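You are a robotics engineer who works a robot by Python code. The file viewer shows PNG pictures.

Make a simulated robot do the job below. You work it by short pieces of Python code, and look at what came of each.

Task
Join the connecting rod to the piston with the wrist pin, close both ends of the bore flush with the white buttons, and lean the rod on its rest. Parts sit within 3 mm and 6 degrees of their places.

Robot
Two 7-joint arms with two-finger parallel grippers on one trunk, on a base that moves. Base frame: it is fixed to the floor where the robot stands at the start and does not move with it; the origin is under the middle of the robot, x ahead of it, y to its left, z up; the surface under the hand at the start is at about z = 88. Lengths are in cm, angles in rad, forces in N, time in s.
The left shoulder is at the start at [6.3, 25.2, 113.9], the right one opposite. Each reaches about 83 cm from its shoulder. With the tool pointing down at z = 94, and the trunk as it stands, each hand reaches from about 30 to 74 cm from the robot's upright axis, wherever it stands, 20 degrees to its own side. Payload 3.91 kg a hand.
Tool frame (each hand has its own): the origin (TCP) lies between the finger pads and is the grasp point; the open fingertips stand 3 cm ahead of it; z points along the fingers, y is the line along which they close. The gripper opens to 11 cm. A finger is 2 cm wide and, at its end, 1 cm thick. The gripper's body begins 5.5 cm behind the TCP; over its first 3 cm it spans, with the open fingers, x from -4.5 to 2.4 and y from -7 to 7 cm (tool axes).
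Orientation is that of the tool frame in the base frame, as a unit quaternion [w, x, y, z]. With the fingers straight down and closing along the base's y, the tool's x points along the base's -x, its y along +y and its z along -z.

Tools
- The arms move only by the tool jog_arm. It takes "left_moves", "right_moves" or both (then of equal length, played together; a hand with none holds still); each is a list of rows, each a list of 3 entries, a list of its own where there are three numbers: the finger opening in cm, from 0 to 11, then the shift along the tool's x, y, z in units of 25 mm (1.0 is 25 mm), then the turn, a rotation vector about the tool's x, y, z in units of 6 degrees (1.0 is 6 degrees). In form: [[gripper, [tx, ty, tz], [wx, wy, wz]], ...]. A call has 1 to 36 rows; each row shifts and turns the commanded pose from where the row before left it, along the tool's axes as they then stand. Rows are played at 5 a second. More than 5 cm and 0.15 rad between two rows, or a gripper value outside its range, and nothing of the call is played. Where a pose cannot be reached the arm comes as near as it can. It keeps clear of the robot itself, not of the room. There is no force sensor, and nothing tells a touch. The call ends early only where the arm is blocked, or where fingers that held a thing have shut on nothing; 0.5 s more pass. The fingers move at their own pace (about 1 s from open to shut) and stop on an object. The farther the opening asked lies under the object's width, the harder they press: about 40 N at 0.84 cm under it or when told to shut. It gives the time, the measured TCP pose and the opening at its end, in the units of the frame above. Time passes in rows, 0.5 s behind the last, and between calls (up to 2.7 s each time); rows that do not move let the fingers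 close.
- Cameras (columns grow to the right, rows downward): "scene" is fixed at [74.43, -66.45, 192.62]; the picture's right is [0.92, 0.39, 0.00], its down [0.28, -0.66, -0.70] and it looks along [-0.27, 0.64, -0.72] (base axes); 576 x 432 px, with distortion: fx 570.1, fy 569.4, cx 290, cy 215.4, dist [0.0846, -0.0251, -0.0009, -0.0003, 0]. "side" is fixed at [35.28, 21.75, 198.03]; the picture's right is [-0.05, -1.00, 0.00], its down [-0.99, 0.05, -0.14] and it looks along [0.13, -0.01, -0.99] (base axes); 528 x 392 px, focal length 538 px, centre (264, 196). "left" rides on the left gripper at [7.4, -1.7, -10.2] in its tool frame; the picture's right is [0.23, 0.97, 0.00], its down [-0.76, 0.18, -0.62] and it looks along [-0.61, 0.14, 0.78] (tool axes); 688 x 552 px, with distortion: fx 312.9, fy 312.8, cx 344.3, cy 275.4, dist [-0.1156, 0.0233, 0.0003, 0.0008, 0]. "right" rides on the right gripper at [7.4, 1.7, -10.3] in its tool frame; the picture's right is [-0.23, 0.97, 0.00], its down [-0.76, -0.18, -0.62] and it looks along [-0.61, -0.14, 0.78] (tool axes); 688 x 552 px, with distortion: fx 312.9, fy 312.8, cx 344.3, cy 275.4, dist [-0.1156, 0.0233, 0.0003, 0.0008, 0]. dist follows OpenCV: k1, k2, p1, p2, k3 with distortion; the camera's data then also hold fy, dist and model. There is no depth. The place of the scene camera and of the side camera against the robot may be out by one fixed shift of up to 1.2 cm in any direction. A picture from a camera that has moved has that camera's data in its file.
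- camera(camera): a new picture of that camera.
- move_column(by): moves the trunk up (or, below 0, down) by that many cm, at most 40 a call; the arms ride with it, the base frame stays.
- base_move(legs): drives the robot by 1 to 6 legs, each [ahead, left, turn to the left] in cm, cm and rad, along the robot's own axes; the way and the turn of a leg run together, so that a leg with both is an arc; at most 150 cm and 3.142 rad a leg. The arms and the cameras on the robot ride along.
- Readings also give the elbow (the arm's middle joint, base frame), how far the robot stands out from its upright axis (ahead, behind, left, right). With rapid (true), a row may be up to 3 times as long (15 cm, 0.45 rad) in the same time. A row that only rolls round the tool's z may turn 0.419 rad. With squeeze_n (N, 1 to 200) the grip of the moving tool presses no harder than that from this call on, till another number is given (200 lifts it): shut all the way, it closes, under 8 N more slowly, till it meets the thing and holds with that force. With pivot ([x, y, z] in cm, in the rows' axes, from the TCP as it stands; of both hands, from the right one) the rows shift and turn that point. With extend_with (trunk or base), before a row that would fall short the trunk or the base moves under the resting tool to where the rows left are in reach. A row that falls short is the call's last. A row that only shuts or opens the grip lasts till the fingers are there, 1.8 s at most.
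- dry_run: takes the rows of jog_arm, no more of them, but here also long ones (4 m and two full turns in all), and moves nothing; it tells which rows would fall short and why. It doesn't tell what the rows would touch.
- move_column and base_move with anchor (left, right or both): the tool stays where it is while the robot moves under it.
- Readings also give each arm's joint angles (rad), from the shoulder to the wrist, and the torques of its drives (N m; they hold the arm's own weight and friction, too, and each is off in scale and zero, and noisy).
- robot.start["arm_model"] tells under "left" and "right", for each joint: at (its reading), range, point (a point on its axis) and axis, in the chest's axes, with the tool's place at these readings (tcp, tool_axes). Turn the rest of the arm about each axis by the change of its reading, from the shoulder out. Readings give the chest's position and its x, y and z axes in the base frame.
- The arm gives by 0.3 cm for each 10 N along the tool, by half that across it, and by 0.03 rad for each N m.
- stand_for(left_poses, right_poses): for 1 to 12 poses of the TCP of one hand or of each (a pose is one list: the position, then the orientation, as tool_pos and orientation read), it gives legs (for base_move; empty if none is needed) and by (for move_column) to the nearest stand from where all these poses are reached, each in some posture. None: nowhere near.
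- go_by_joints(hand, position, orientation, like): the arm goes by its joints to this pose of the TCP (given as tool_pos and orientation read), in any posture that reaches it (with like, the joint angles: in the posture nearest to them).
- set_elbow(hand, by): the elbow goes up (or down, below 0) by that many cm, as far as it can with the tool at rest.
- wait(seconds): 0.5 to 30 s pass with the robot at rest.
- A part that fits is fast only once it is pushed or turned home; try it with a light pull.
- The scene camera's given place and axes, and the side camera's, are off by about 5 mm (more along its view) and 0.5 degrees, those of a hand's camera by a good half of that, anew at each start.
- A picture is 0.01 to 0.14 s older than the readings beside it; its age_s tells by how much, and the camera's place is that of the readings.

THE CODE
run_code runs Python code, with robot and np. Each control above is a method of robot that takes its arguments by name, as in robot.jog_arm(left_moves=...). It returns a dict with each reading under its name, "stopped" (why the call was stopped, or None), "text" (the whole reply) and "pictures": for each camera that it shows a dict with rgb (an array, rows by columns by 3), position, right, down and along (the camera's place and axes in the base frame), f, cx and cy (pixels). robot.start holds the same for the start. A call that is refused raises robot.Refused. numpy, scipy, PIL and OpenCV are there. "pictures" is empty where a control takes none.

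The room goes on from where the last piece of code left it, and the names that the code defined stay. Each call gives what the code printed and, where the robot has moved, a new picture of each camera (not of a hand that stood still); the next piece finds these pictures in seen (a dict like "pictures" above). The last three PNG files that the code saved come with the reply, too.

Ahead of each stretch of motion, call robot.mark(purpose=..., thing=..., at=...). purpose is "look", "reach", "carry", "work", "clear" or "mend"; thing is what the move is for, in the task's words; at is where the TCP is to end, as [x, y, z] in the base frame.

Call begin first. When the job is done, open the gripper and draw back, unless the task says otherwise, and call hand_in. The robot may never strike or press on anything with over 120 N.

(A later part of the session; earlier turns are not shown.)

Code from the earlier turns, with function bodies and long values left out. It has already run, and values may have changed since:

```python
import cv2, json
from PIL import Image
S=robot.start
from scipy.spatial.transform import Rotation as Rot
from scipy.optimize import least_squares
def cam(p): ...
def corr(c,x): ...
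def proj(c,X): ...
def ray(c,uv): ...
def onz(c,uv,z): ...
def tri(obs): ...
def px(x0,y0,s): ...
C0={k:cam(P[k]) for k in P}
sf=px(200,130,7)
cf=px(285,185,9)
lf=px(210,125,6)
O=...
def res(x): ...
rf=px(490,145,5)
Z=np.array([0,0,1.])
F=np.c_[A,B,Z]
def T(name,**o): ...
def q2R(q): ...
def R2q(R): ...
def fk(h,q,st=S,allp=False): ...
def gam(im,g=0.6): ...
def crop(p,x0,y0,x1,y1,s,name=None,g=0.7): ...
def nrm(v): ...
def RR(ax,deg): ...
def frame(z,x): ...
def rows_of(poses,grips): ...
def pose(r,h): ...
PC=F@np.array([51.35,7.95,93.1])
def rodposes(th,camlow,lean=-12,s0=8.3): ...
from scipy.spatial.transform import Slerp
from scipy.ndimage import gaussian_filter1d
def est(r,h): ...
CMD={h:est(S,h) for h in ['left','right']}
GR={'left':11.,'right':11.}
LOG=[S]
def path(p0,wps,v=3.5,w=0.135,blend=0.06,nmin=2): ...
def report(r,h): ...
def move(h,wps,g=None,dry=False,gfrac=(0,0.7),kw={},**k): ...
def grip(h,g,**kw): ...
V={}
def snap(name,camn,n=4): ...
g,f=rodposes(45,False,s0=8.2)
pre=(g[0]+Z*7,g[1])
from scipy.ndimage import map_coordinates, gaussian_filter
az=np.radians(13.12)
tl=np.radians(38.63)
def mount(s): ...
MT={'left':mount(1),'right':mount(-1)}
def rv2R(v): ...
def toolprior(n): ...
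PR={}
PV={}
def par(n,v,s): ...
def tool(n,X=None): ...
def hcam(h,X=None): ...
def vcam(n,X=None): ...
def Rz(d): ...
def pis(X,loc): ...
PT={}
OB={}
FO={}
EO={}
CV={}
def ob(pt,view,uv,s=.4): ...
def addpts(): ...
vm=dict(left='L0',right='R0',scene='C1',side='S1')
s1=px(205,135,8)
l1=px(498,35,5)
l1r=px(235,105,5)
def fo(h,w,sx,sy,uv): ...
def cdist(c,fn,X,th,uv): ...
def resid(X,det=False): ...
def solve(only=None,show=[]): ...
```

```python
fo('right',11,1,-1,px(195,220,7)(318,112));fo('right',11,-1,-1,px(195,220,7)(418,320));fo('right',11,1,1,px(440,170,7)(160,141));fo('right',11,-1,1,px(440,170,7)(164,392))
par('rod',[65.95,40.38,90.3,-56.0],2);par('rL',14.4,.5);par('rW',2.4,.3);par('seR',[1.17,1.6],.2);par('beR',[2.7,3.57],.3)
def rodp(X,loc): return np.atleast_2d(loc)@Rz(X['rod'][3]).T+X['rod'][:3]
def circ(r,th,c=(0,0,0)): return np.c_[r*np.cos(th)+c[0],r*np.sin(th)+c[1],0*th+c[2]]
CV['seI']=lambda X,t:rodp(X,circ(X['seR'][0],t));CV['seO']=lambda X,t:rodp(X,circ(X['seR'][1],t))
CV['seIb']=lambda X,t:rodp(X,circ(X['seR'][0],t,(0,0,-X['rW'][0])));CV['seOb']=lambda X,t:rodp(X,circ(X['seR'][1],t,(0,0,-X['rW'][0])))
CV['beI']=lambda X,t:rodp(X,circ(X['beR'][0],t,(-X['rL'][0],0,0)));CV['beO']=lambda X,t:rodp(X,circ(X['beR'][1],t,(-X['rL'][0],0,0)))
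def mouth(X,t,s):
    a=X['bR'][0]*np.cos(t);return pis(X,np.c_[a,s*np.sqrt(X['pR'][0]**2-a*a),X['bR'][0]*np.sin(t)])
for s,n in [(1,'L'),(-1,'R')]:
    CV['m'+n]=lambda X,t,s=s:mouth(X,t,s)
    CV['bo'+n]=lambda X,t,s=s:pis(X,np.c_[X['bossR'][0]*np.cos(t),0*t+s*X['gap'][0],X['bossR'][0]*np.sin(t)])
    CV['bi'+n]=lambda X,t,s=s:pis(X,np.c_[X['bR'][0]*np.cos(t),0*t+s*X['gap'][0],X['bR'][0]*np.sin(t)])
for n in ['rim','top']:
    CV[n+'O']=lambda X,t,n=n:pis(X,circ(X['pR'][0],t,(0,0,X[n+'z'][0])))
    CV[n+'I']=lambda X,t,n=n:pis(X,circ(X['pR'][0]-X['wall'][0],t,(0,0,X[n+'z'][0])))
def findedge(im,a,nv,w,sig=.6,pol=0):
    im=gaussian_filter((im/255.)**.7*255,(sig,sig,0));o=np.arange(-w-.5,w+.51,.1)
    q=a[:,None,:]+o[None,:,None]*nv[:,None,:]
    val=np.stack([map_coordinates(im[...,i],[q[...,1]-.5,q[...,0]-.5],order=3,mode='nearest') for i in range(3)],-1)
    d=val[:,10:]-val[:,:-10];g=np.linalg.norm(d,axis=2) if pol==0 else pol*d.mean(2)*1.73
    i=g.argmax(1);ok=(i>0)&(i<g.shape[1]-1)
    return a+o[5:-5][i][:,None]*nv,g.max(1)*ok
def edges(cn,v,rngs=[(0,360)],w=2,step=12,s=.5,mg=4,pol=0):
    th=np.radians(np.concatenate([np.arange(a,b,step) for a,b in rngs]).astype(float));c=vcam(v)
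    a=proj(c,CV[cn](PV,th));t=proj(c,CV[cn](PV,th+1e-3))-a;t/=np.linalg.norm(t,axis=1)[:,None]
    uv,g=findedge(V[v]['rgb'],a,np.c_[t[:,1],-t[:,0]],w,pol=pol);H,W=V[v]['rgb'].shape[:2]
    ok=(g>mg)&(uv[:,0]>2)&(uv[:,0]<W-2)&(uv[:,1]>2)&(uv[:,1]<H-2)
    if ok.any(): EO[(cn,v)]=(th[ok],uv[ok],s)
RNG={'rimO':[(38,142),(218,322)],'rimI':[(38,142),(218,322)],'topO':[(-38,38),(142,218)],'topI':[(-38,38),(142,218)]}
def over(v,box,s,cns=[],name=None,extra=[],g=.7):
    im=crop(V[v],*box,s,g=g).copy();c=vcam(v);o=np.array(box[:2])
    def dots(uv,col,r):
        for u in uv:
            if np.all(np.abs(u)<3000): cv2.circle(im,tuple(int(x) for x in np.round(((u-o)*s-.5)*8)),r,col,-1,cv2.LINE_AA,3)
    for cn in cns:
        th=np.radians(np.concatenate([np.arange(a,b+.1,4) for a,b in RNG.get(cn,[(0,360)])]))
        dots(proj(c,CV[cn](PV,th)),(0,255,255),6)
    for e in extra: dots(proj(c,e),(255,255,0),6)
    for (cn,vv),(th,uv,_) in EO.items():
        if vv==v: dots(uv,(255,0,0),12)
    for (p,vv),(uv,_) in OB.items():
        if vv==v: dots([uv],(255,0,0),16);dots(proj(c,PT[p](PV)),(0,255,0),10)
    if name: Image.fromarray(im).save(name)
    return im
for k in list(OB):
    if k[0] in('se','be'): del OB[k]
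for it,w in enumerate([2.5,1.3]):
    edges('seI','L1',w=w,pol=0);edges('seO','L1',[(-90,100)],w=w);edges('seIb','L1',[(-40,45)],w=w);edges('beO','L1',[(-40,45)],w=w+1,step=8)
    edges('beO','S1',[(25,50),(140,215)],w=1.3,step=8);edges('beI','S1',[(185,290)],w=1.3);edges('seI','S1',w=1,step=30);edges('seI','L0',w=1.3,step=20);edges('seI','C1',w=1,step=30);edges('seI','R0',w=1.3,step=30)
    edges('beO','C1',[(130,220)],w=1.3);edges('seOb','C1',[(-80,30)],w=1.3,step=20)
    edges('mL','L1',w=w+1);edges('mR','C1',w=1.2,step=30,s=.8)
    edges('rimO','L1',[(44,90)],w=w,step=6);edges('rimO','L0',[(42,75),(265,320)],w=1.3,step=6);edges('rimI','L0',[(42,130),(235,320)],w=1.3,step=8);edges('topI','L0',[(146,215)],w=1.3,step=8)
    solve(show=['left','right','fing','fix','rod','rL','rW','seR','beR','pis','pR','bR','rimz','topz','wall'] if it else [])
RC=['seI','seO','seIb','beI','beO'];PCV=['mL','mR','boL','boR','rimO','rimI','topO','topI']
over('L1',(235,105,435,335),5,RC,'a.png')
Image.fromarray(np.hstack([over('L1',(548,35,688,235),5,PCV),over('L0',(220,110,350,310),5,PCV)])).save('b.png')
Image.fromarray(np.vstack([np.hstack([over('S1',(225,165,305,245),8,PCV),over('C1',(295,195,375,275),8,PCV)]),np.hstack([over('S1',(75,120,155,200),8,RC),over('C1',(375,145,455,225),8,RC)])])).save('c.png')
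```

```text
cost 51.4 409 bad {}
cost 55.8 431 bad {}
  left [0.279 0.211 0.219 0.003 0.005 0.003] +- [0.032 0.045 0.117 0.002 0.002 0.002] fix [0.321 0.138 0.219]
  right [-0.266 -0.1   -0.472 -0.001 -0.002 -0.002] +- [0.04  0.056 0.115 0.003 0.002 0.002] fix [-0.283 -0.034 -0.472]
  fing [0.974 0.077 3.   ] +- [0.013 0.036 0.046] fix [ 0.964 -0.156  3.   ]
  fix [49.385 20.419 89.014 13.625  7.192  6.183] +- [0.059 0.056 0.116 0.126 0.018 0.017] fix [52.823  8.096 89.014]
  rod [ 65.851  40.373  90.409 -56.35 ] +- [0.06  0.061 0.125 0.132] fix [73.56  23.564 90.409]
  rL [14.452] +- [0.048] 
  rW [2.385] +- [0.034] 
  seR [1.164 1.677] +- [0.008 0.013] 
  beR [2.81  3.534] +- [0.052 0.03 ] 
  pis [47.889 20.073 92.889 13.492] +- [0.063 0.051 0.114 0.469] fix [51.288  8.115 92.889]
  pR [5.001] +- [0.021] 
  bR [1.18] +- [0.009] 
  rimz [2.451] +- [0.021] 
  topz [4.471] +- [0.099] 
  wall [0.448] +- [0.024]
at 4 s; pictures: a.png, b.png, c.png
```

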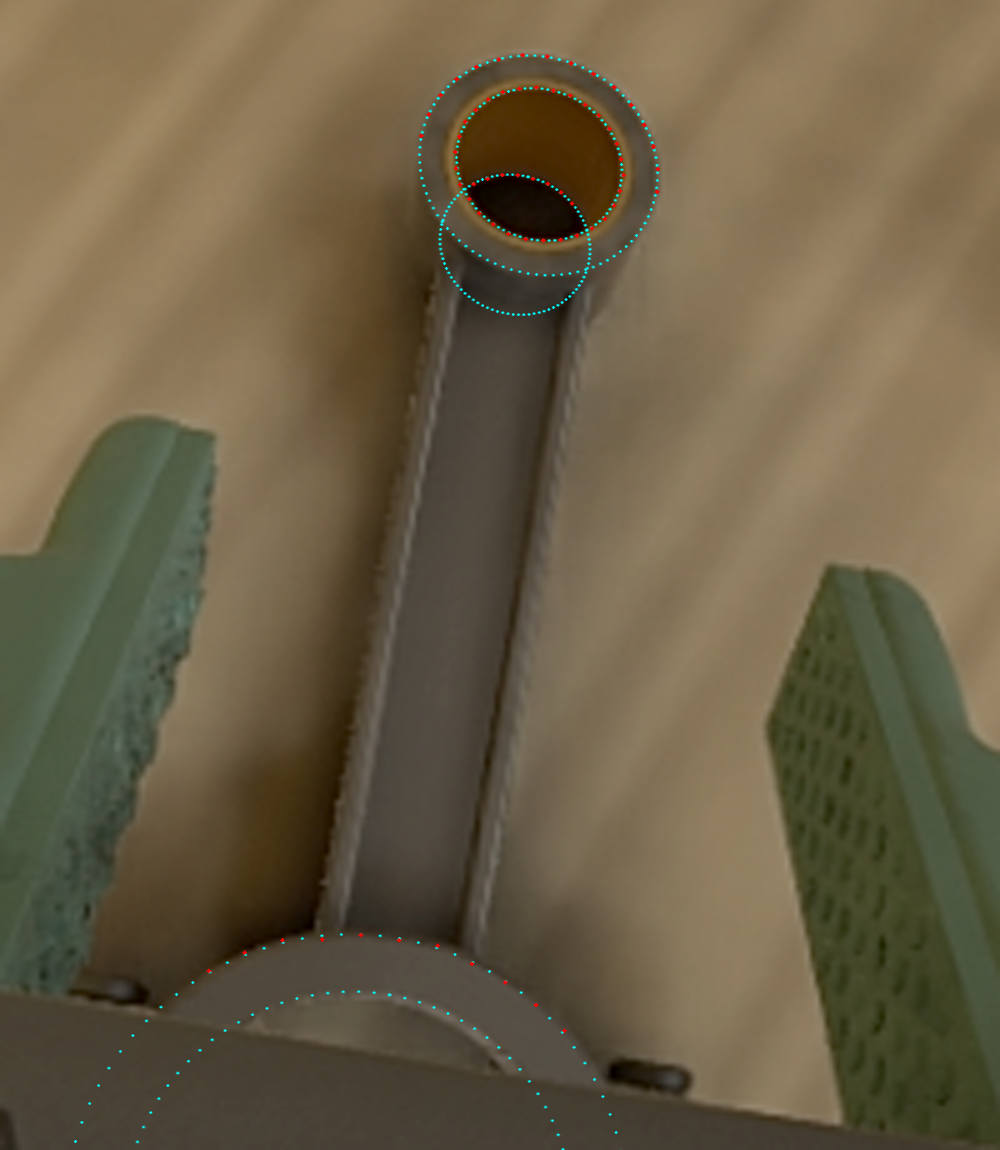

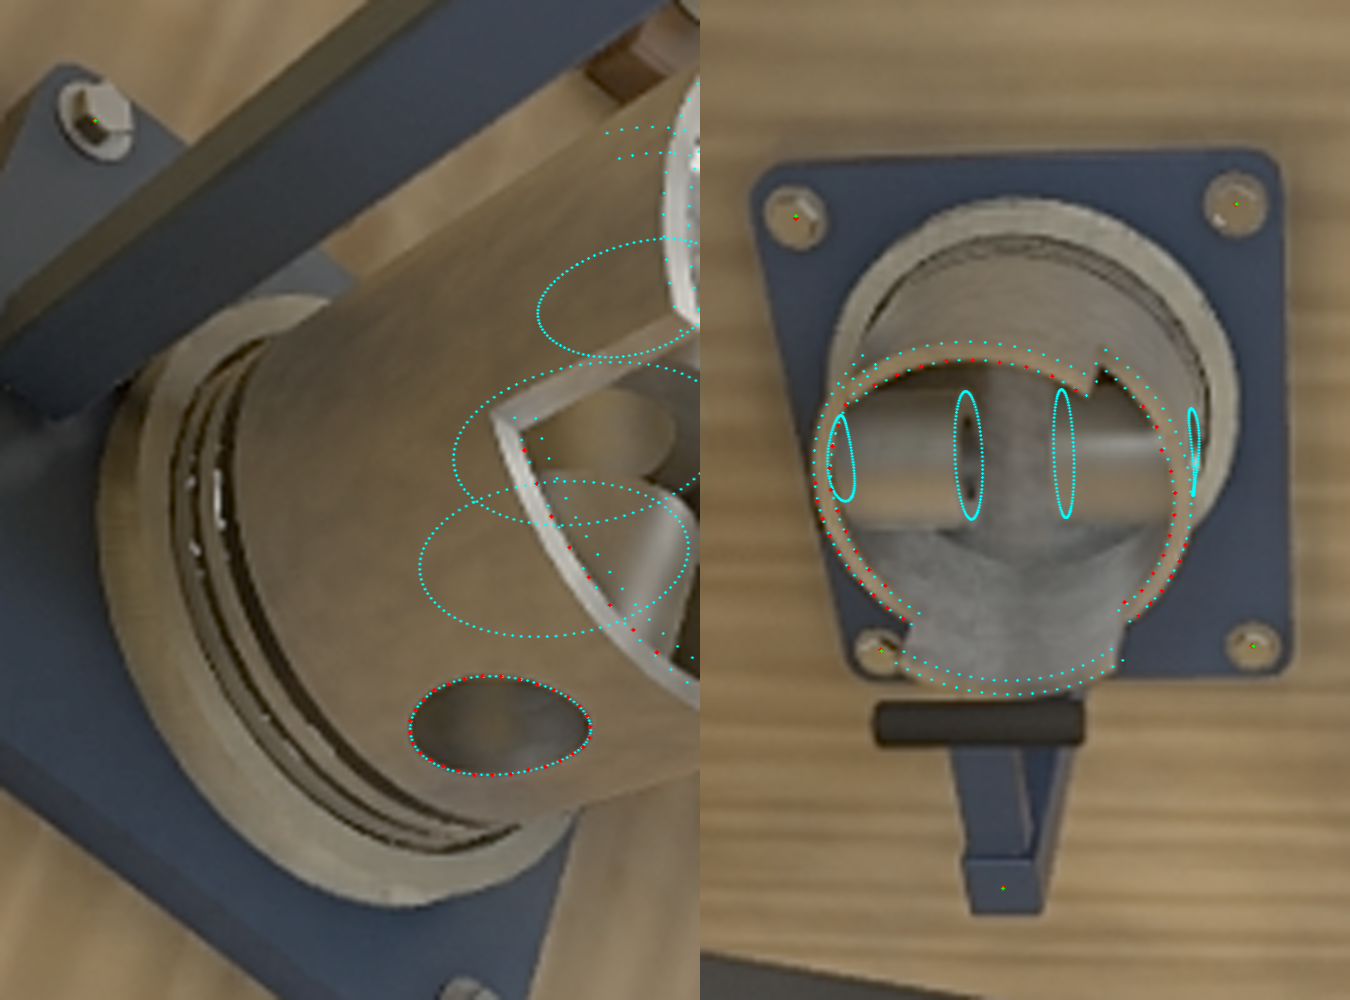

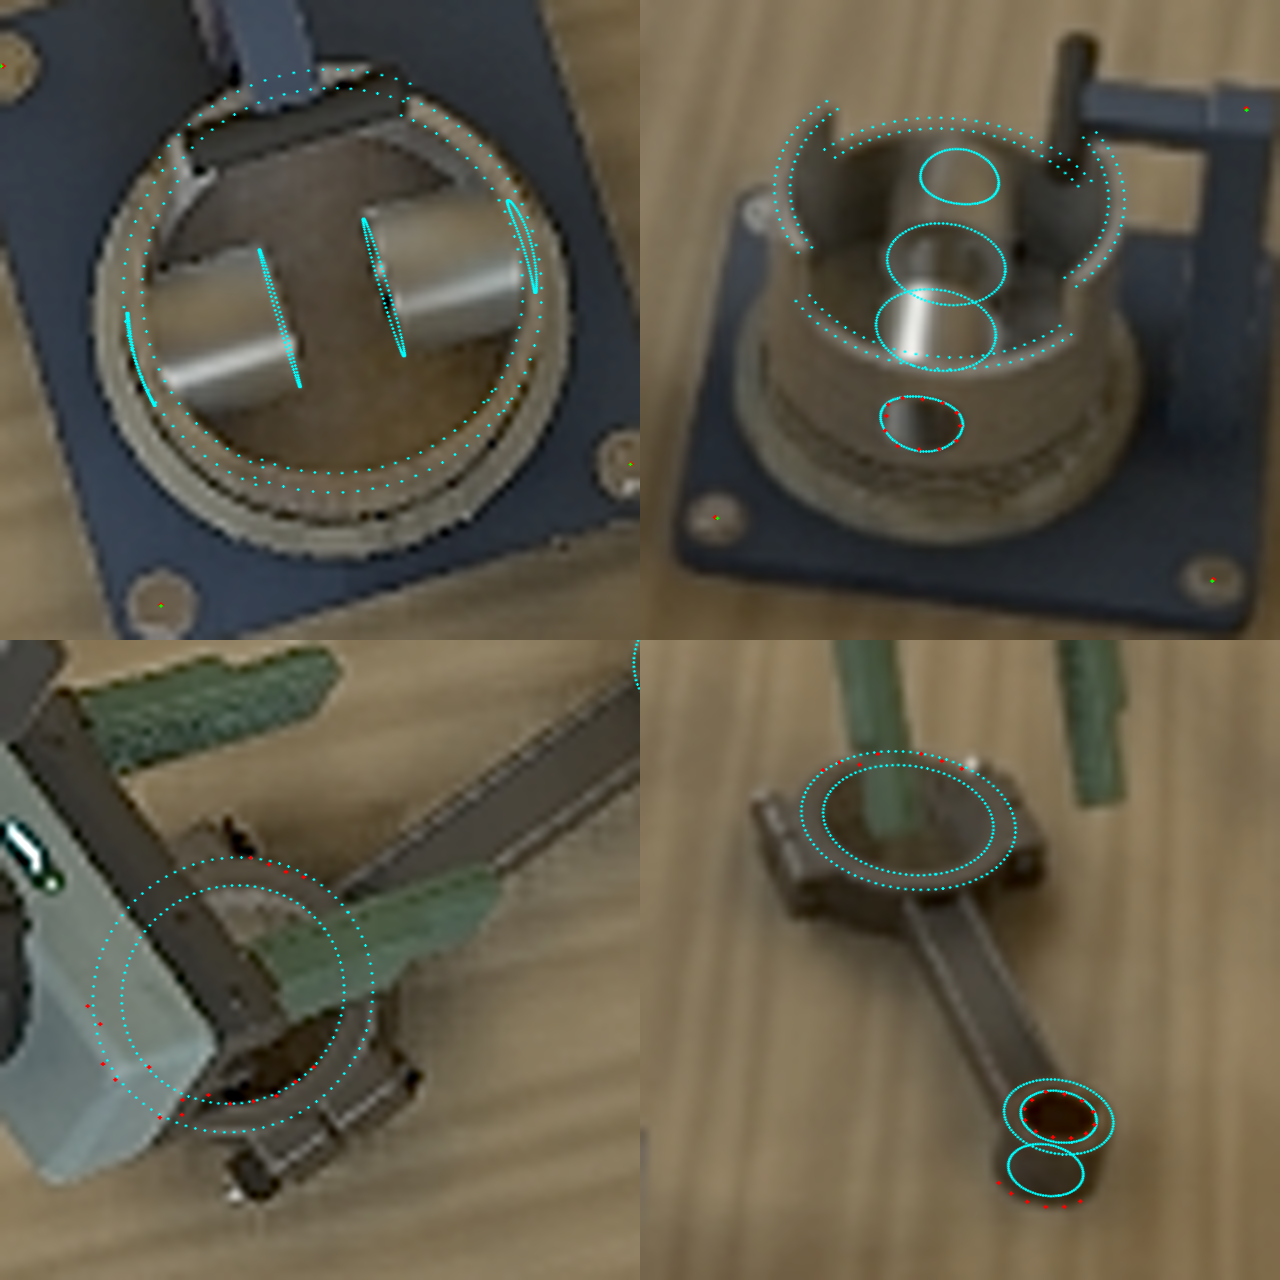

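```python
EO[('rimI','L1')]=EO.pop(('rimO','L1'))
for k in [('beO','S1'),('beI','S1'),('beO','C1')]: EO.pop(k)
solve()
edges('rimO','L1',[(42,90)],w=1.2,step=6);edges('rimI','L1',[(42,90)],w=1.2,step=6);edges('topO','L1',[(0,36)],w=1.5,step=6)
edges('beO','S0',[(25,50),(140,215)],w=1.3,step=8);edges('beI','S0',[(200,290)],w=1.3);edges('beO','C0',[(130,220)],w=1.3);edges('beI','L1',[(-25,35)],w=1.3,step=8)
edges('rimO','L0',[(42,75),(265,320)],w=1.3,step=6);edges('rimI','L0',[(42,130),(235,320)],w=1.3,step=8)
solve(show=['left','right','fing','fix','rod','rL','rW','seR','beR','pis','pR','bR','rimz','topz','wall'])
U=Rz(PV['rod'][3])[:,0];SE=PV['rod'][:3]-Z*1.2
t=np.radians(45);zt=-Z*np.cos(t)+U*np.sin(t);Rg=frame(zt,U)
pg=SE-U*8.1-zt*(3-(0.92-np.sin(t))/np.cos(t))
tt,Rt=tool('L1');print(pg,'offset',tt-CMD['left'][0],np.degrees(Rot.from_matrix(Rt@CMD['left'][1].T).as_rotvec()))
def comp(h,view,p,R,k=1.):
    tt,Rt=tool(view);c=V[view]['cmd'][h]
    return p-k*(tt-c[0]),rv2R(-k*Rot.from_matrix(Rt@c[1].T).as_rotvec())@R
r=move('left',[comp('left','L1',pg,Rg,.7)],g=3.8,v=2)
snap('L2','left')
over('L2',(235,15,465,315),4,RC,'a.png');
```

```text
cost 37.6 406 bad {}
cost 44.4 444 bad {}
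  left [0.273 0.192 0.206 0.002 0.005 0.003] +- [0.032 0.045 0.117 0.002 0.002 0.002] fix [0.311 0.122 0.206]
  right [-0.273 -0.108 -0.48  -0.001 -0.002 -0.002] +- [0.04  0.056 0.115 0.003 0.002 0.002] fix [-0.291 -0.04  -0.48 ]
  fing [0.975 0.082 3.007] +- [0.013 0.036 0.047] fix [ 0.967 -0.152  3.007]
  fix [49.397 20.432 89.041 13.657  7.197  6.179] +- [0.059 0.056 0.116 0.125 0.018 0.017] fix [52.838  8.106 89.041]
  rod [ 65.851  40.391  90.445 -56.279] +- [0.06  0.061 0.125 0.13 ] fix [73.564 23.581 90.445]
  rL [14.45] +- [0.045] 
  rW [2.387] +- [0.034] 
  seR [1.163 1.674] +- [0.008 0.013] 
  beR [2.769 3.55 ] +- [0.052 0.027] 
  pis [47.959 20.071 92.96  13.476] +- [0.062 0.051 0.114 0.428] fix [51.355  8.097 92.96 ]
  pR [5.058] +- [0.018] 
  bR [1.177] +- [0.009] 
  rimz [2.181] +- [0.02] 
  topz [4.325] +- [0.098] 
  wall [0.473] +- [0.019] 
[60.294 48.715 91.154] offset [-0.061  0.01   0.033] [ 0.212 -0.128  0.233]
left stopped None t 5.9 w 3.93 chest [4.54, 0.02, 114.77]
 cmd(fix) [70.185 32.971 91.13 ] read-cmd [-0.077  0.01   0.09 ] fk-cmd [-0.032  0.157  0.098] rot deg [ 0.247 -0.21  -0.074] [ 0.267 -0.225 -0.056]
 q [-0.796, 2.157, 0.588, 1.019, -0.075, 0.969, -1.686] tau [15.17, 4.89, 6.15, -4.21, 0.38, 0.16, 0.05] elbow [25.89, 52.06, 117.59]
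  cam in tool read [  7.376  -1.717 -10.094] [-32.517 -25.796  73.758]
  cam in tool fk [  7.455  -1.631 -10.003] [-32.532 -25.766  73.768]
  cam in tool cmd [  7.45   -1.59  -10.166] [-32.461 -26.105  73.918]
at 6 s; pictures: scene, left, side, a.png
```

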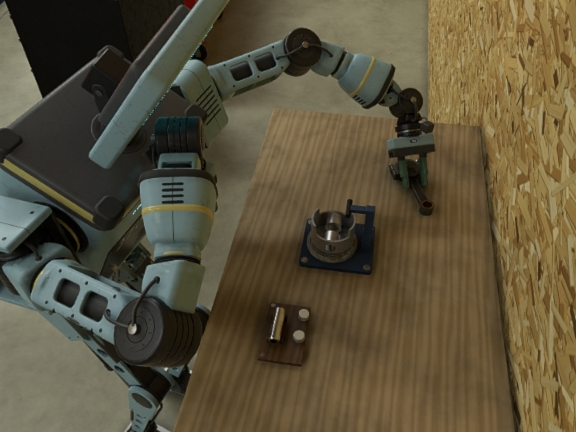

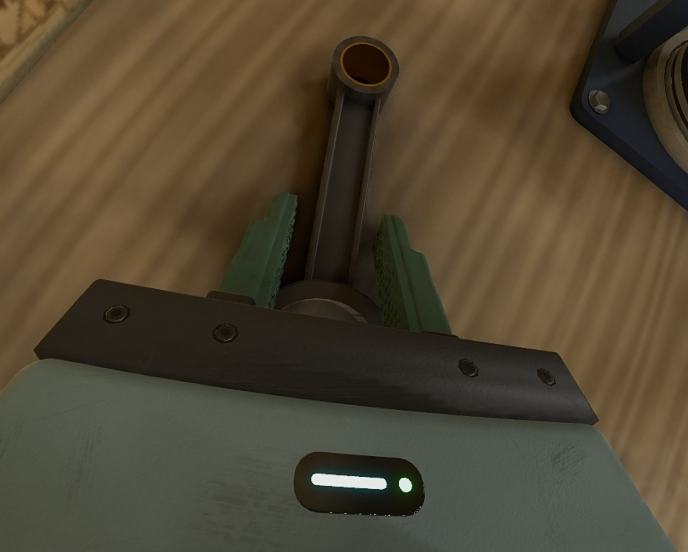

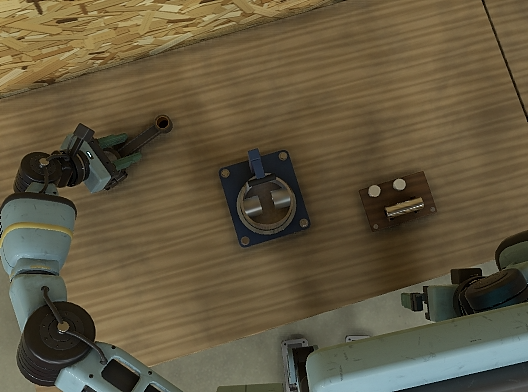

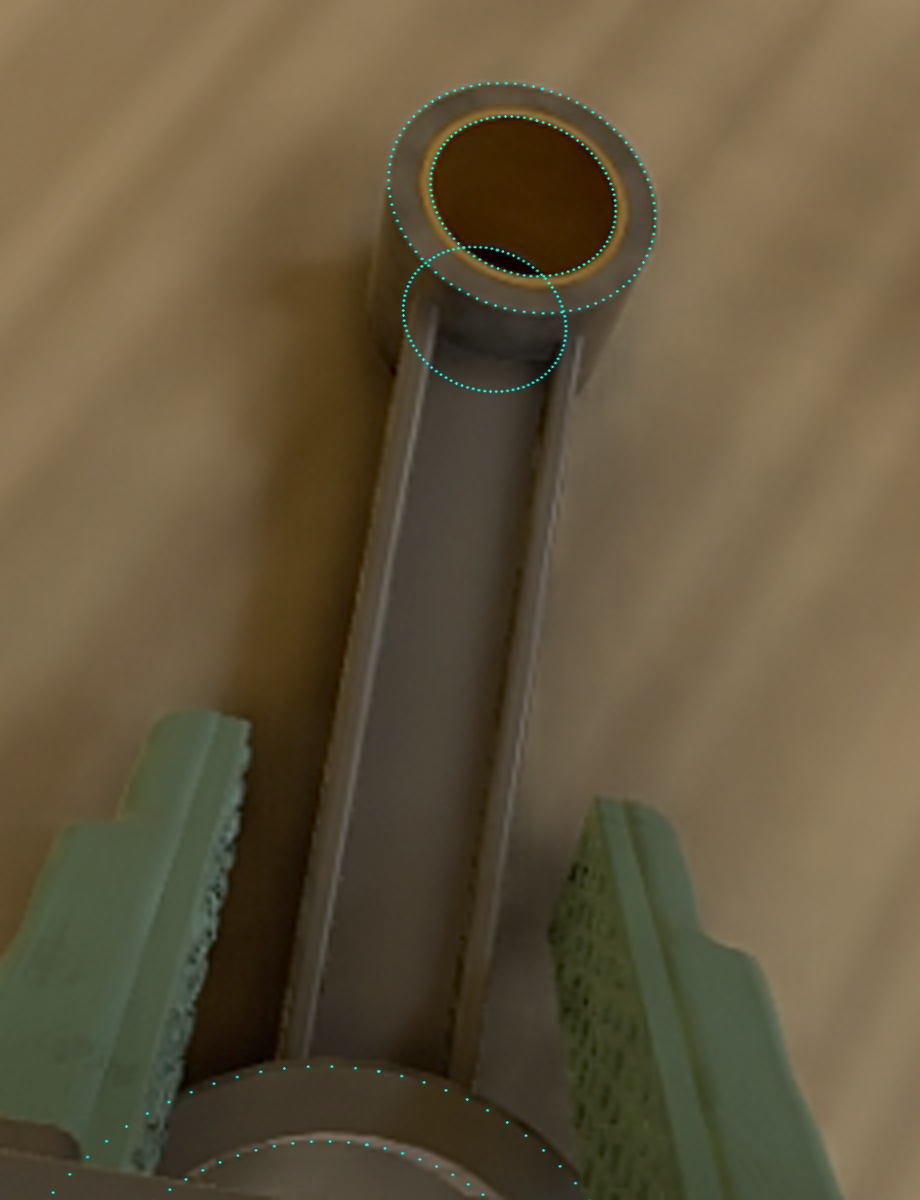

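```python
edges('seI','L2',w=1.3);edges('seO','L2',[(-90,100)],w=1.5);edges('seIb','L2',[(-15,25)],w=1.5,step=8);edges('beO','L2',[(-25,40)],w=3.5,step=8);edges('beI','L2',[(-25,30)],w=2.5,step=8)
ob('bFL','L2',(598.5,102.5),.8)
solve(show=['left','rod','rL','rW','seR','beR','pis','vL2'])
tt,Rt=tool('L2');Rr=Rz(PV['rod'][3])
print('tool in rod',Rr.T@(tt-PV['rod'][:3]),'corner',Rr.T@(tt+Rt@[-1,0,3]-PV['rod'][:3]),Rr.T@Rt)
r=grip('left',0)
snap('L3','left')
over('L3',(235,15,465,315),4,RC,'a.png');
```

```text
cost 66.1 516 bad {('beO', 'L2'): 2.4}
  left [0.275 0.211 0.185 0.003 0.005 0.003] +- [0.031 0.043 0.116 0.002 0.002 0.002] fix [0.317 0.14  0.185]
  rod [ 65.857  40.36   90.418 -56.194] +- [0.048 0.057 0.115 0.11 ] fix [73.563 23.55  90.418]
  rL [14.438] +- [0.041] 
  rW [2.4] +- [0.021] 
  seR [1.175 1.68 ] +- [0.006 0.009] 
  beR [2.767 3.541] +- [0.026 0.023] 
  pis [47.954 20.045 92.953 13.44 ] +- [0.057 0.048 0.109 0.425] fix [51.345  8.073 92.953]
  vL2 [-0.011  0.049  0.039 -0.    -0.    -0.   ] +- [0.035 0.04  0.041 0.001 0.001 0.001] fix [0.001 0.05  0.039]
tool in rod [-10.085   0.031   0.796] corner [-8.673  0.029 -2.034] [[ 0.708 -0.006  0.707]
 [-0.006 -1.    -0.003]
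 [ 0.707 -0.002 -0.708]]
left stopped None t 6.4 w 2.16 chest [4.53, 0.01, 114.77]
 cmd(fix) [70.185 32.971 91.13 ] read-cmd [-0.086  0.013  0.11 ] fk-cmd [-0.125  0.134  0.009] rot deg [ 0.293 -0.252  0.058] [ 0.284 -0.008 -0.042]
 q [-0.796, 2.157, 0.586, 1.021, -0.075, 0.969, -1.684] tau [15.53, 4.07, 6.01, -3.7, 0.33, -0.08, -0.02] elbow [25.89, 52.06, 117.59]
  cam in tool read [  7.369  -1.742 -10.083] [-32.576 -25.714  73.764]
  cam in tool fk [  7.52   -1.684 -10.081] [-32.314 -25.829  73.804]
  cam in tool cmd [  7.457  -1.59  -10.173] [-32.437 -26.11   73.827]
at 6 s; pictures: scene, left, side, a.png
```

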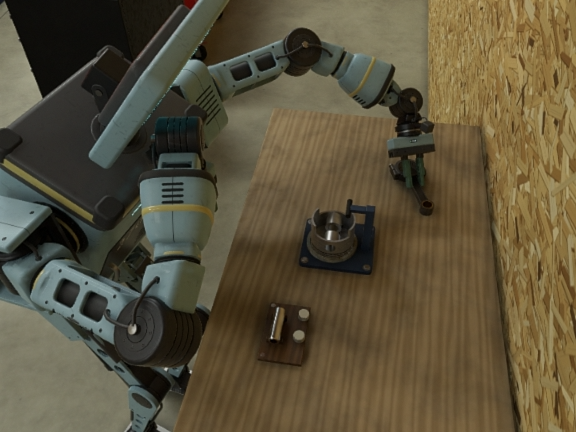

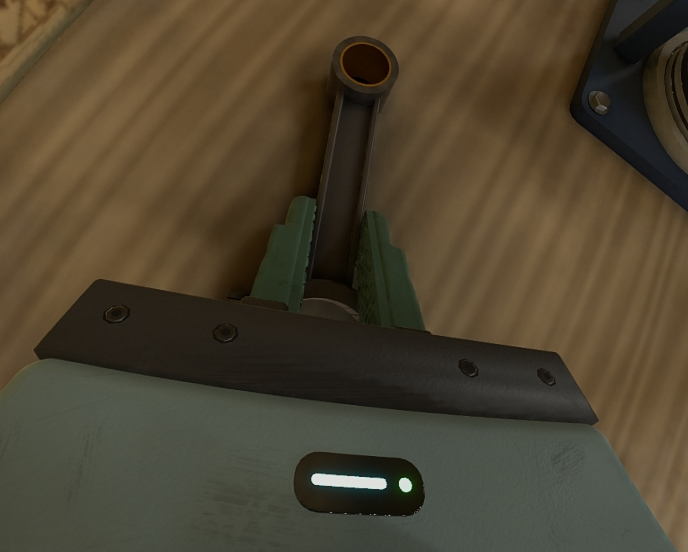

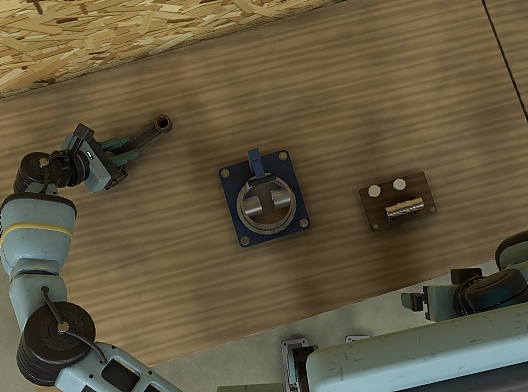

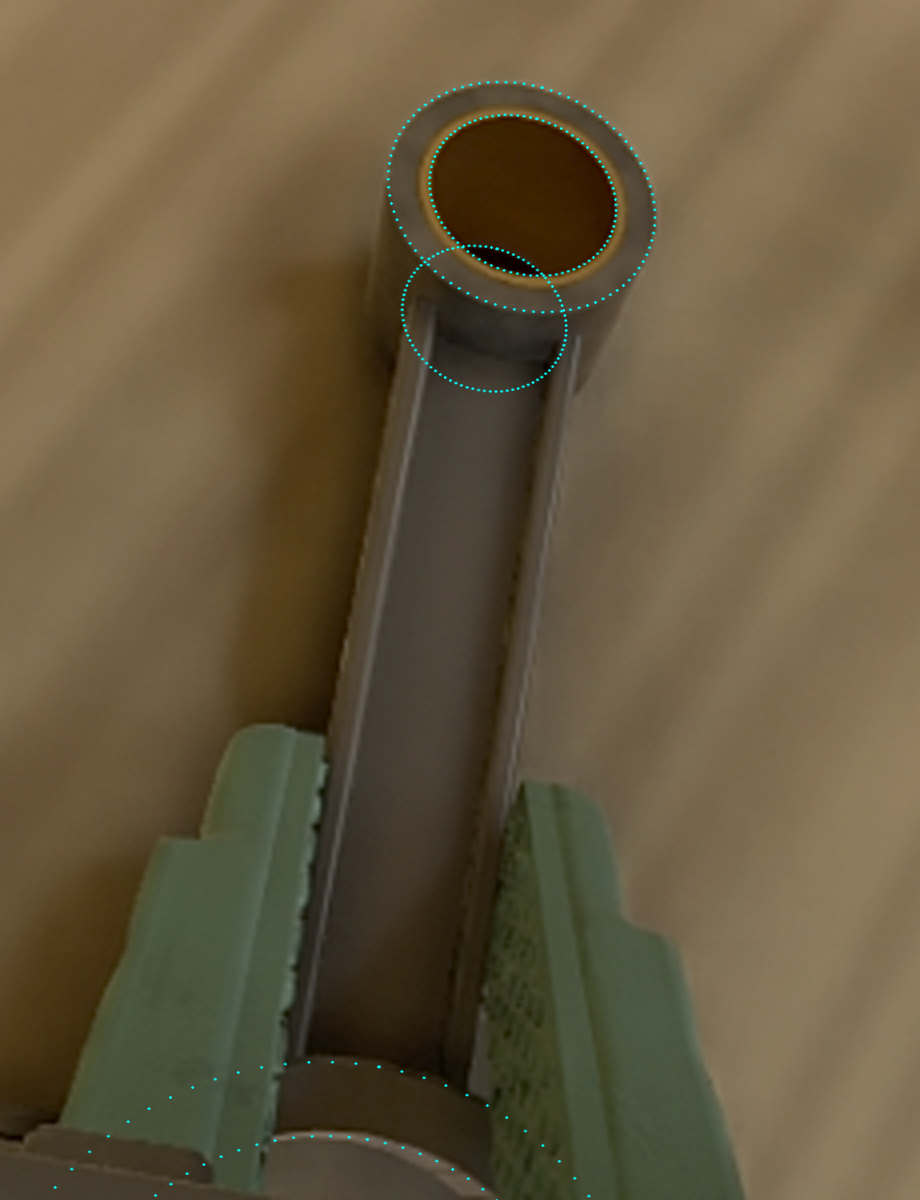

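```python
EO.pop(('beO','L2'));solve(show=['rod','pis'])
def inhand(X):
    tt,Rt=tool('L2',X);return Rt.T@(X['rod'][:3]-Z*X['rW'][0]/2-tt),Rt.T@Rz(X['rod'][3])
hp,hR=inhand(PV);print(hp)
def PF(): return Rz(PV['fix'][3])
def rodgoal(off,lean=-12):
    Fm=PF();b=Fm[:,1];U1=RR(b,lean)@(-Z);R1=np.c_[U1,np.cross(b,U1),b]
    R=R1@hR.T;return PV['pis'][:3]+Fm@np.array(off,float)-R@hp,R
e=rodgoal([0,7.5,5.2]);p0,R0=CMD['left']
sl=Slerp([0,1],Rot.from_matrix([R0,e[1]]))
wps=[(p0+Z*6,sl(0.02).as_matrix()),(p0*.65+e[0]*.35+Z*9.5,sl(.45).as_matrix()),e]
ps=path(CMD['left'],wps,v=2.5,w=.125,blend=.04)
for p,R in ps:
    print((p+R@hp-PV['pis'][:3])@F,(p+R@(hp-hR[:,0]*14.4)-PV['pis'][:3])@F,(p+R@MT['left'][0]-PV['pis'][:3])@F)
move('left',wps,v=2.5,w=.125,blend=.04,dry=True);
```

```text
cost 48.5 507 bad {}
  rod [ 65.845  40.385  90.448 -56.269] +- [0.048 0.057 0.115 0.119] fix [73.557 23.577 90.448]
  pis [47.953 20.066 92.964 13.488] +- [0.057 0.048 0.109 0.425] fix [51.348  8.093 92.964]
[ 5.727 -0.032  8.448]
[22.26  15.455 -3.745] [17.323 28.982 -3.777] [19.799 27.384 10.64 ]
[22.298 15.468 -2.926] [17.285 28.967 -2.952] [19.851 27.406 11.454]
[22.371 15.49  -1.314] [17.191 28.926 -1.325] [19.954 27.449 13.053]
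[22.441 15.475  0.873] [16.878 28.757  0.908] [20.093 27.482 15.211]
[22.412 15.351  2.487] [16.151 28.318  2.64 ] [20.187 27.454 16.764]
[22.27  15.151  3.543] [15.058 27.609  3.936] [20.206 27.4   17.719]
[22.051 14.957  4.349] [13.856 26.774  5.105] [20.142 27.378 18.396]
[21.771 14.797  5.071] [12.674 25.892  6.294] [19.992 27.402 18.971]
[21.429 14.668  5.741] [11.538 24.981  7.524] [19.75  27.464 19.479]
[21.018 14.566  6.366] [10.455 24.047  8.791] [19.408 27.555 19.93 ]
[20.532 14.482  6.951] [ 9.428 23.096 10.092] [18.959 27.664 20.331]
[19.964 14.407  7.495] [ 8.461 22.132 11.414] [18.395 27.779 20.685]
[19.287 14.315  7.946] [ 7.531 21.143 12.693] [17.69  27.873 20.942]
[18.433 14.15   8.144] [ 6.574 20.086 13.758] [16.774 27.884 20.946]
[17.361 13.875  8.   ] [ 5.553 18.938 14.503] [15.61  27.774 20.611]
[16.13  13.525  7.664] [ 4.523 17.748 15.067] [14.257 27.575 20.088]
[14.799 13.135  7.289] [ 3.542 16.564 15.587] [12.776 27.32  19.535]
[13.388 12.71   6.921] [ 2.623 15.403 16.098] [11.188 27.012 19.   ]
[11.903 12.246  6.571] [ 1.765 14.272 16.595] [ 9.503 26.644 18.497]
[10.348 11.736  6.248] [ 0.964 13.176 17.075] [ 7.729 26.208 18.036]
[ 8.731 11.175  5.958] [ 0.214 12.118 17.531] [ 5.877 25.699 17.627]
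[ 7.06  10.56   5.707] [-0.489 11.101 17.957] [ 3.957 25.112 17.277]
[5.343 9.887 5.501] [-1.154 10.13  18.35 ] [ 1.982 24.443 16.994]
[3.589 9.153 5.345] [-1.785  9.206 18.704] [-0.035 23.69  16.783]
[1.808 8.358 5.244] [-2.392  8.33  19.017] [-2.08  22.851 16.65 ]
[0.611 7.793 5.208] [-2.787  7.774 19.201] [-3.451 22.244 16.607]
[0.011 7.5   5.2  ] [-2.983  7.504 19.285] [-4.138 21.926 16.599]
26 every row is in reach
at 6 s; pictures: scene, side
```

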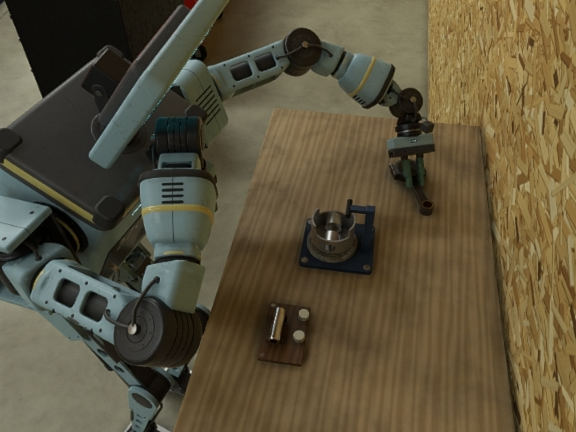

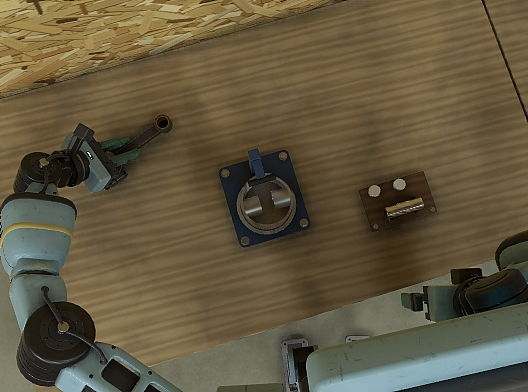

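```python
def mark(p,t,at): robot.mark(purpose=p,thing=t,at=[float(x) for x in at])
mark('carry','connecting rod',rodgoal([0,0,0])[0])
r=move('left',wps,v=2.5,w=.125,blend=.04)
snap('L4','left');snap('R4','right');snap('S4','side');snap('C4','scene')
par('rh',np.zeros(6),np.r_[.1,.03,.1,.005,.03,.005])
GP=np.array([0,0,2.3])
def rodT(X,v,key='rh'):
    hp,hR=inhand(X);d=X[key];D=rv2R(d[3:]);hp=GP+D@(hp-GP)+d[:3];hR=D@hR
    t,R=tool(v,X);return t+R@hp,R@hR
def heldcurves(v,key='rh'):
    def f(X,loc):
        t,R=rodT(X,v,key);return loc@R.T+t
    for n,s in [('',1),('b',-1)]:
        CV['hI'+n+v]=lambda X,t,s=s:f(X,circ(X['seR'][0],t,(0,0,s*X['rW'][0]/2)))
        CV['hO'+n+v]=lambda X,t,s=s:f(X,circ(X['seR'][1],t,(0,0,s*X['rW'][0]/2)))
        CV['hBI'+n+v]=lambda X,t,s=s:f(X,circ(X['beR'][0],t,(-X['rL'][0],0,s*X['rW'][0]/2)))
        CV['hBO'+n+v]=lambda X,t,s=s:f(X,circ(X['beR'][1],t,(-X['rL'][0],0,s*X['rW'][0]/2)))
    return [a+n+v for a in ['hI','hO','hBI','hBO'] for n in ['','b']]
HC=heldcurves('L4')
over('L4',(235,0,515,315),4,HC+PCV,'a.png');
```

```text
left stopped None t 12.0 w 2.19 chest [4.58, -0.0, 114.86]
 cmd(fix) [ 49.272  17.53  107.965] read-cmd [-0.095  0.045  0.055] fk-cmd [-0.09  -0.06   0.093] rot deg [ 0.137 -0.084  0.325] [0.176 0.009 0.128]
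 q [0.337, 2.374, -0.12, 2.149, 0.117, 0.592, 1.3] tau [10.41, 9.73, 7.6, -4.99, 0.56, 0.02, 0.03] elbow [12.53, 48.72, 137.11]
  cam in tool read [  7.397  -1.766 -10.211] [-32.363 -25.826  73.805]
  cam in tool fk [  7.493  -1.827 -10.253] [-32.548 -25.668  73.792]
  cam in tool cmd [  7.335  -1.913 -10.313] [-32.472 -25.446  73.789]
  cam in tool read [  7.376   1.885 -10.31 ] [-27.413 -34.579  98.884]
  cam in tool fk [  7.469   1.847 -10.247] [-27.459 -34.555  98.779]
  cam in tool cmd [  7.368   1.883 -10.261] [-27.311 -34.497  98.901]
at 12 s; pictures: scene, left, side, a.png
```

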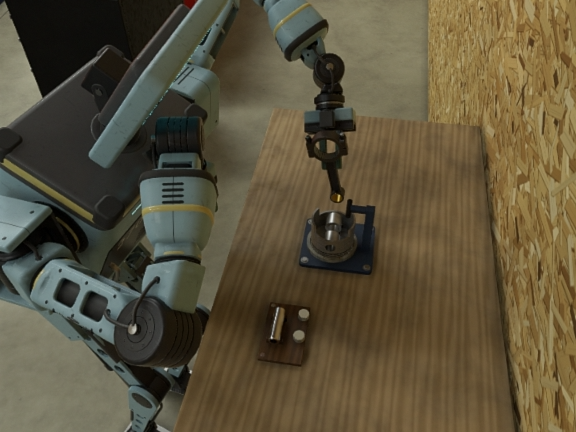

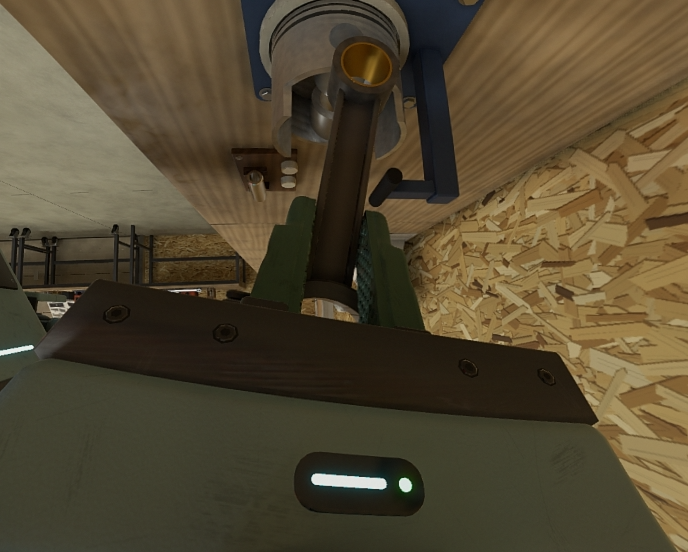

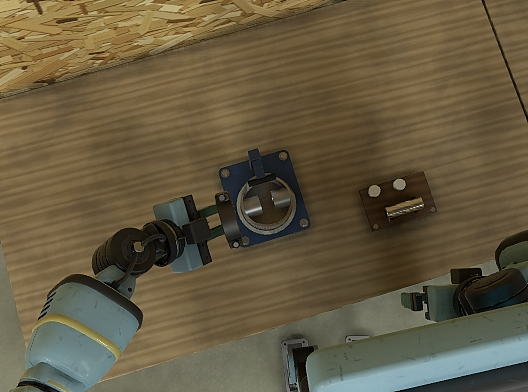

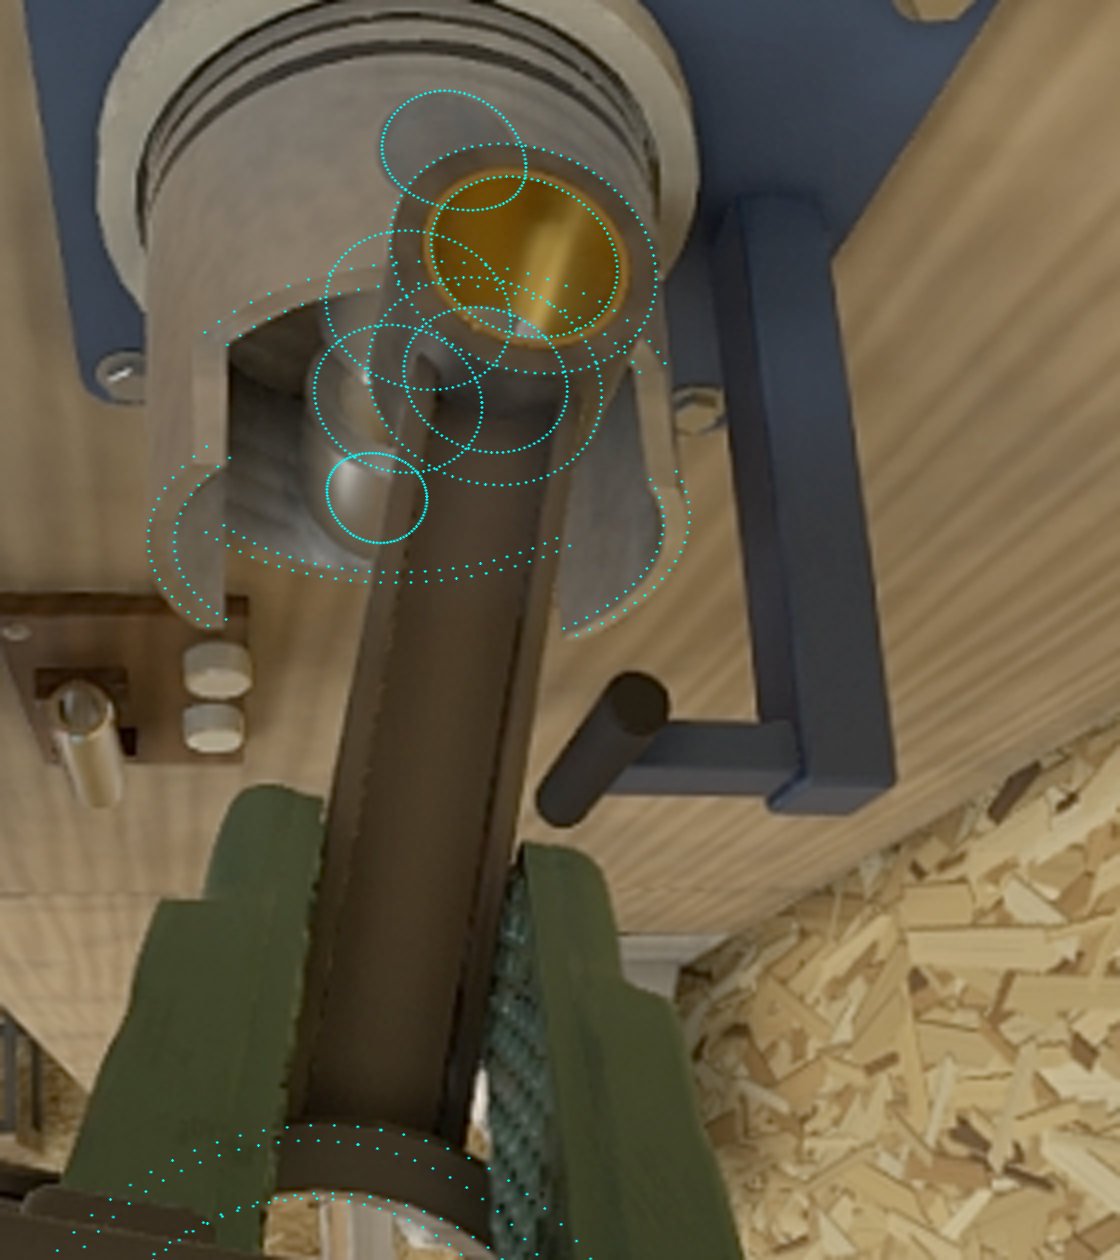

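```python
l4=px(235,0,4)
par('nest',[5.85,-3.2],.5)
CV['nest']=lambda X,t:pis(X,circ(X['nest'][0],t,(0,0,X['nest'][1])))
edges('nest','L0',[(100,235)],w=3,step=10);edges('nest','S1',[(100,270)],w=1.5,step=15)
solve(only=['nest'],show=['nest'])
edges('nest','L4',[(-5,30),(150,195)],w=4,step=8);edges('nest','L1',[(-45,-15)],w=4,step=8)
solve(only=['nest'],show=['nest'])
ob('bFR','L4',l4(697,410),.5);ob('bNR','L4',l4(126,376),.7);ob('sL','L4',l4(15,632),.6)
ob('barL','L4',l4(638,704));ob('barL','S1',sf(340,378),.6);ob('barL','C1',cf(583,145),.7);ob('barL','L0',lf(520,778),.6)
ob('barR','L4',l4(562,800),.6);ob('barR','S1',sf(530,327),.6);ob('barR','L0',lf(270,778),.6)
for it in range(2):
    edges('nest','L0',[(100,235)],w=1.2,step=10);edges('nest','L4',[(-5,30),(150,195)],w=1.5,step=8);edges('nest','L1',[(-45,-15)],w=1.5,step=8)
    edges('mL','L4',[(150,345)],w=1.3,mg=2);edges('topO','L4',[(-36,20),(175,216)],w=1.3,step=6,mg=3);edges('topI','L4',[(-34,34)],w=1.3,step=8,mg=3);edges('rimI','L4',[(112,140)],w=1.3,step=6)
    edges('hOL4','L4',[(-95,40)],w=1.2,mg=2);edges('hBIL4','L4',[(-10,28)],w=1.5,step=6)
    solve(show=['left','fix','pis','pR','bR','rimz','topz','wall','nest','rh','vL4','pbarL','pbarR'] if it else [])
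over('L4',(235,0,465,215),5,['hOL4','nest']+PCV,'a.png');
Image.fromarray(np.hstack([over('S4',(205,170,305,260),7,HC+PCV),over('C4',(290,125,380,215),7,HC)])).save('b.png')
def rodrel(v,key='rh'):
    t,R=rodT(PV,v,key);Fm=PF();print('eye rel bore',(t-PV['pis'][:3])@Fm,'axis',R[:,2]@Fm,'len',R[:,0]@Fm);return t,R
rodrel('L4')
```

```text
cost 53.1 541 bad {}
  nest [ 6.011 -3.885] +- [0.026 0.125] 
cost 74.4 561 bad {('nest', 'L4'): 2.0}
  nest [ 6.053 -3.66 ] +- [0.011 0.051] 
cost 86.5 637 bad {}
cost 82.1 650 bad {}
  left [0.281 0.215 0.189 0.003 0.005 0.003] +- [0.029 0.038 0.066 0.001 0.001 0.001] fix [0.324 0.142 0.189]
  fix [49.366 20.422 89.07  13.678  7.205  6.184] +- [0.038 0.048 0.066 0.112 0.016 0.016] fix [52.805  8.103 89.07 ]
  pis [47.925 20.063 92.962 13.845] +- [0.037 0.045 0.063 0.178] fix [51.32   8.097 92.962]
  pR [5.043] +- [0.013] 
  bR [1.187] +- [0.007] 
  rimz [2.206] +- [0.014] 
  topz [4.455] +- [0.029] 
  wall [0.445] +- [0.013] 
  nest [ 6.05  -3.602] +- [0.015 0.058] 
  rh [ 0.01   0.004  0.009 -0.002 -0.001  0.003] +- [0.057 0.021 0.074 0.004 0.009 0.004] fix [0.01  0.002 0.009]
  vL4 [ 0.036 -0.028 -0.048  0.     0.    -0.   ] +- [0.039 0.046 0.047 0.001 0.001 0.001] fix [ 0.028 -0.035 -0.048]
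  pbarL [ 50.422  23.268 101.32 ] +- [0.058 0.069 0.071] fix [ 54.508  10.617 101.32 ]
  pbarR [ 51.688  18.258 101.209] +- [0.072 0.078 0.086] fix [ 54.546   5.449 101.209]
eye rel bore [-0.01   7.507  5.178] axis [-0.003  1.     0.003] len [ 0.212  0.004 -0.977]
at 12 s; pictures: a.png, b.png
```

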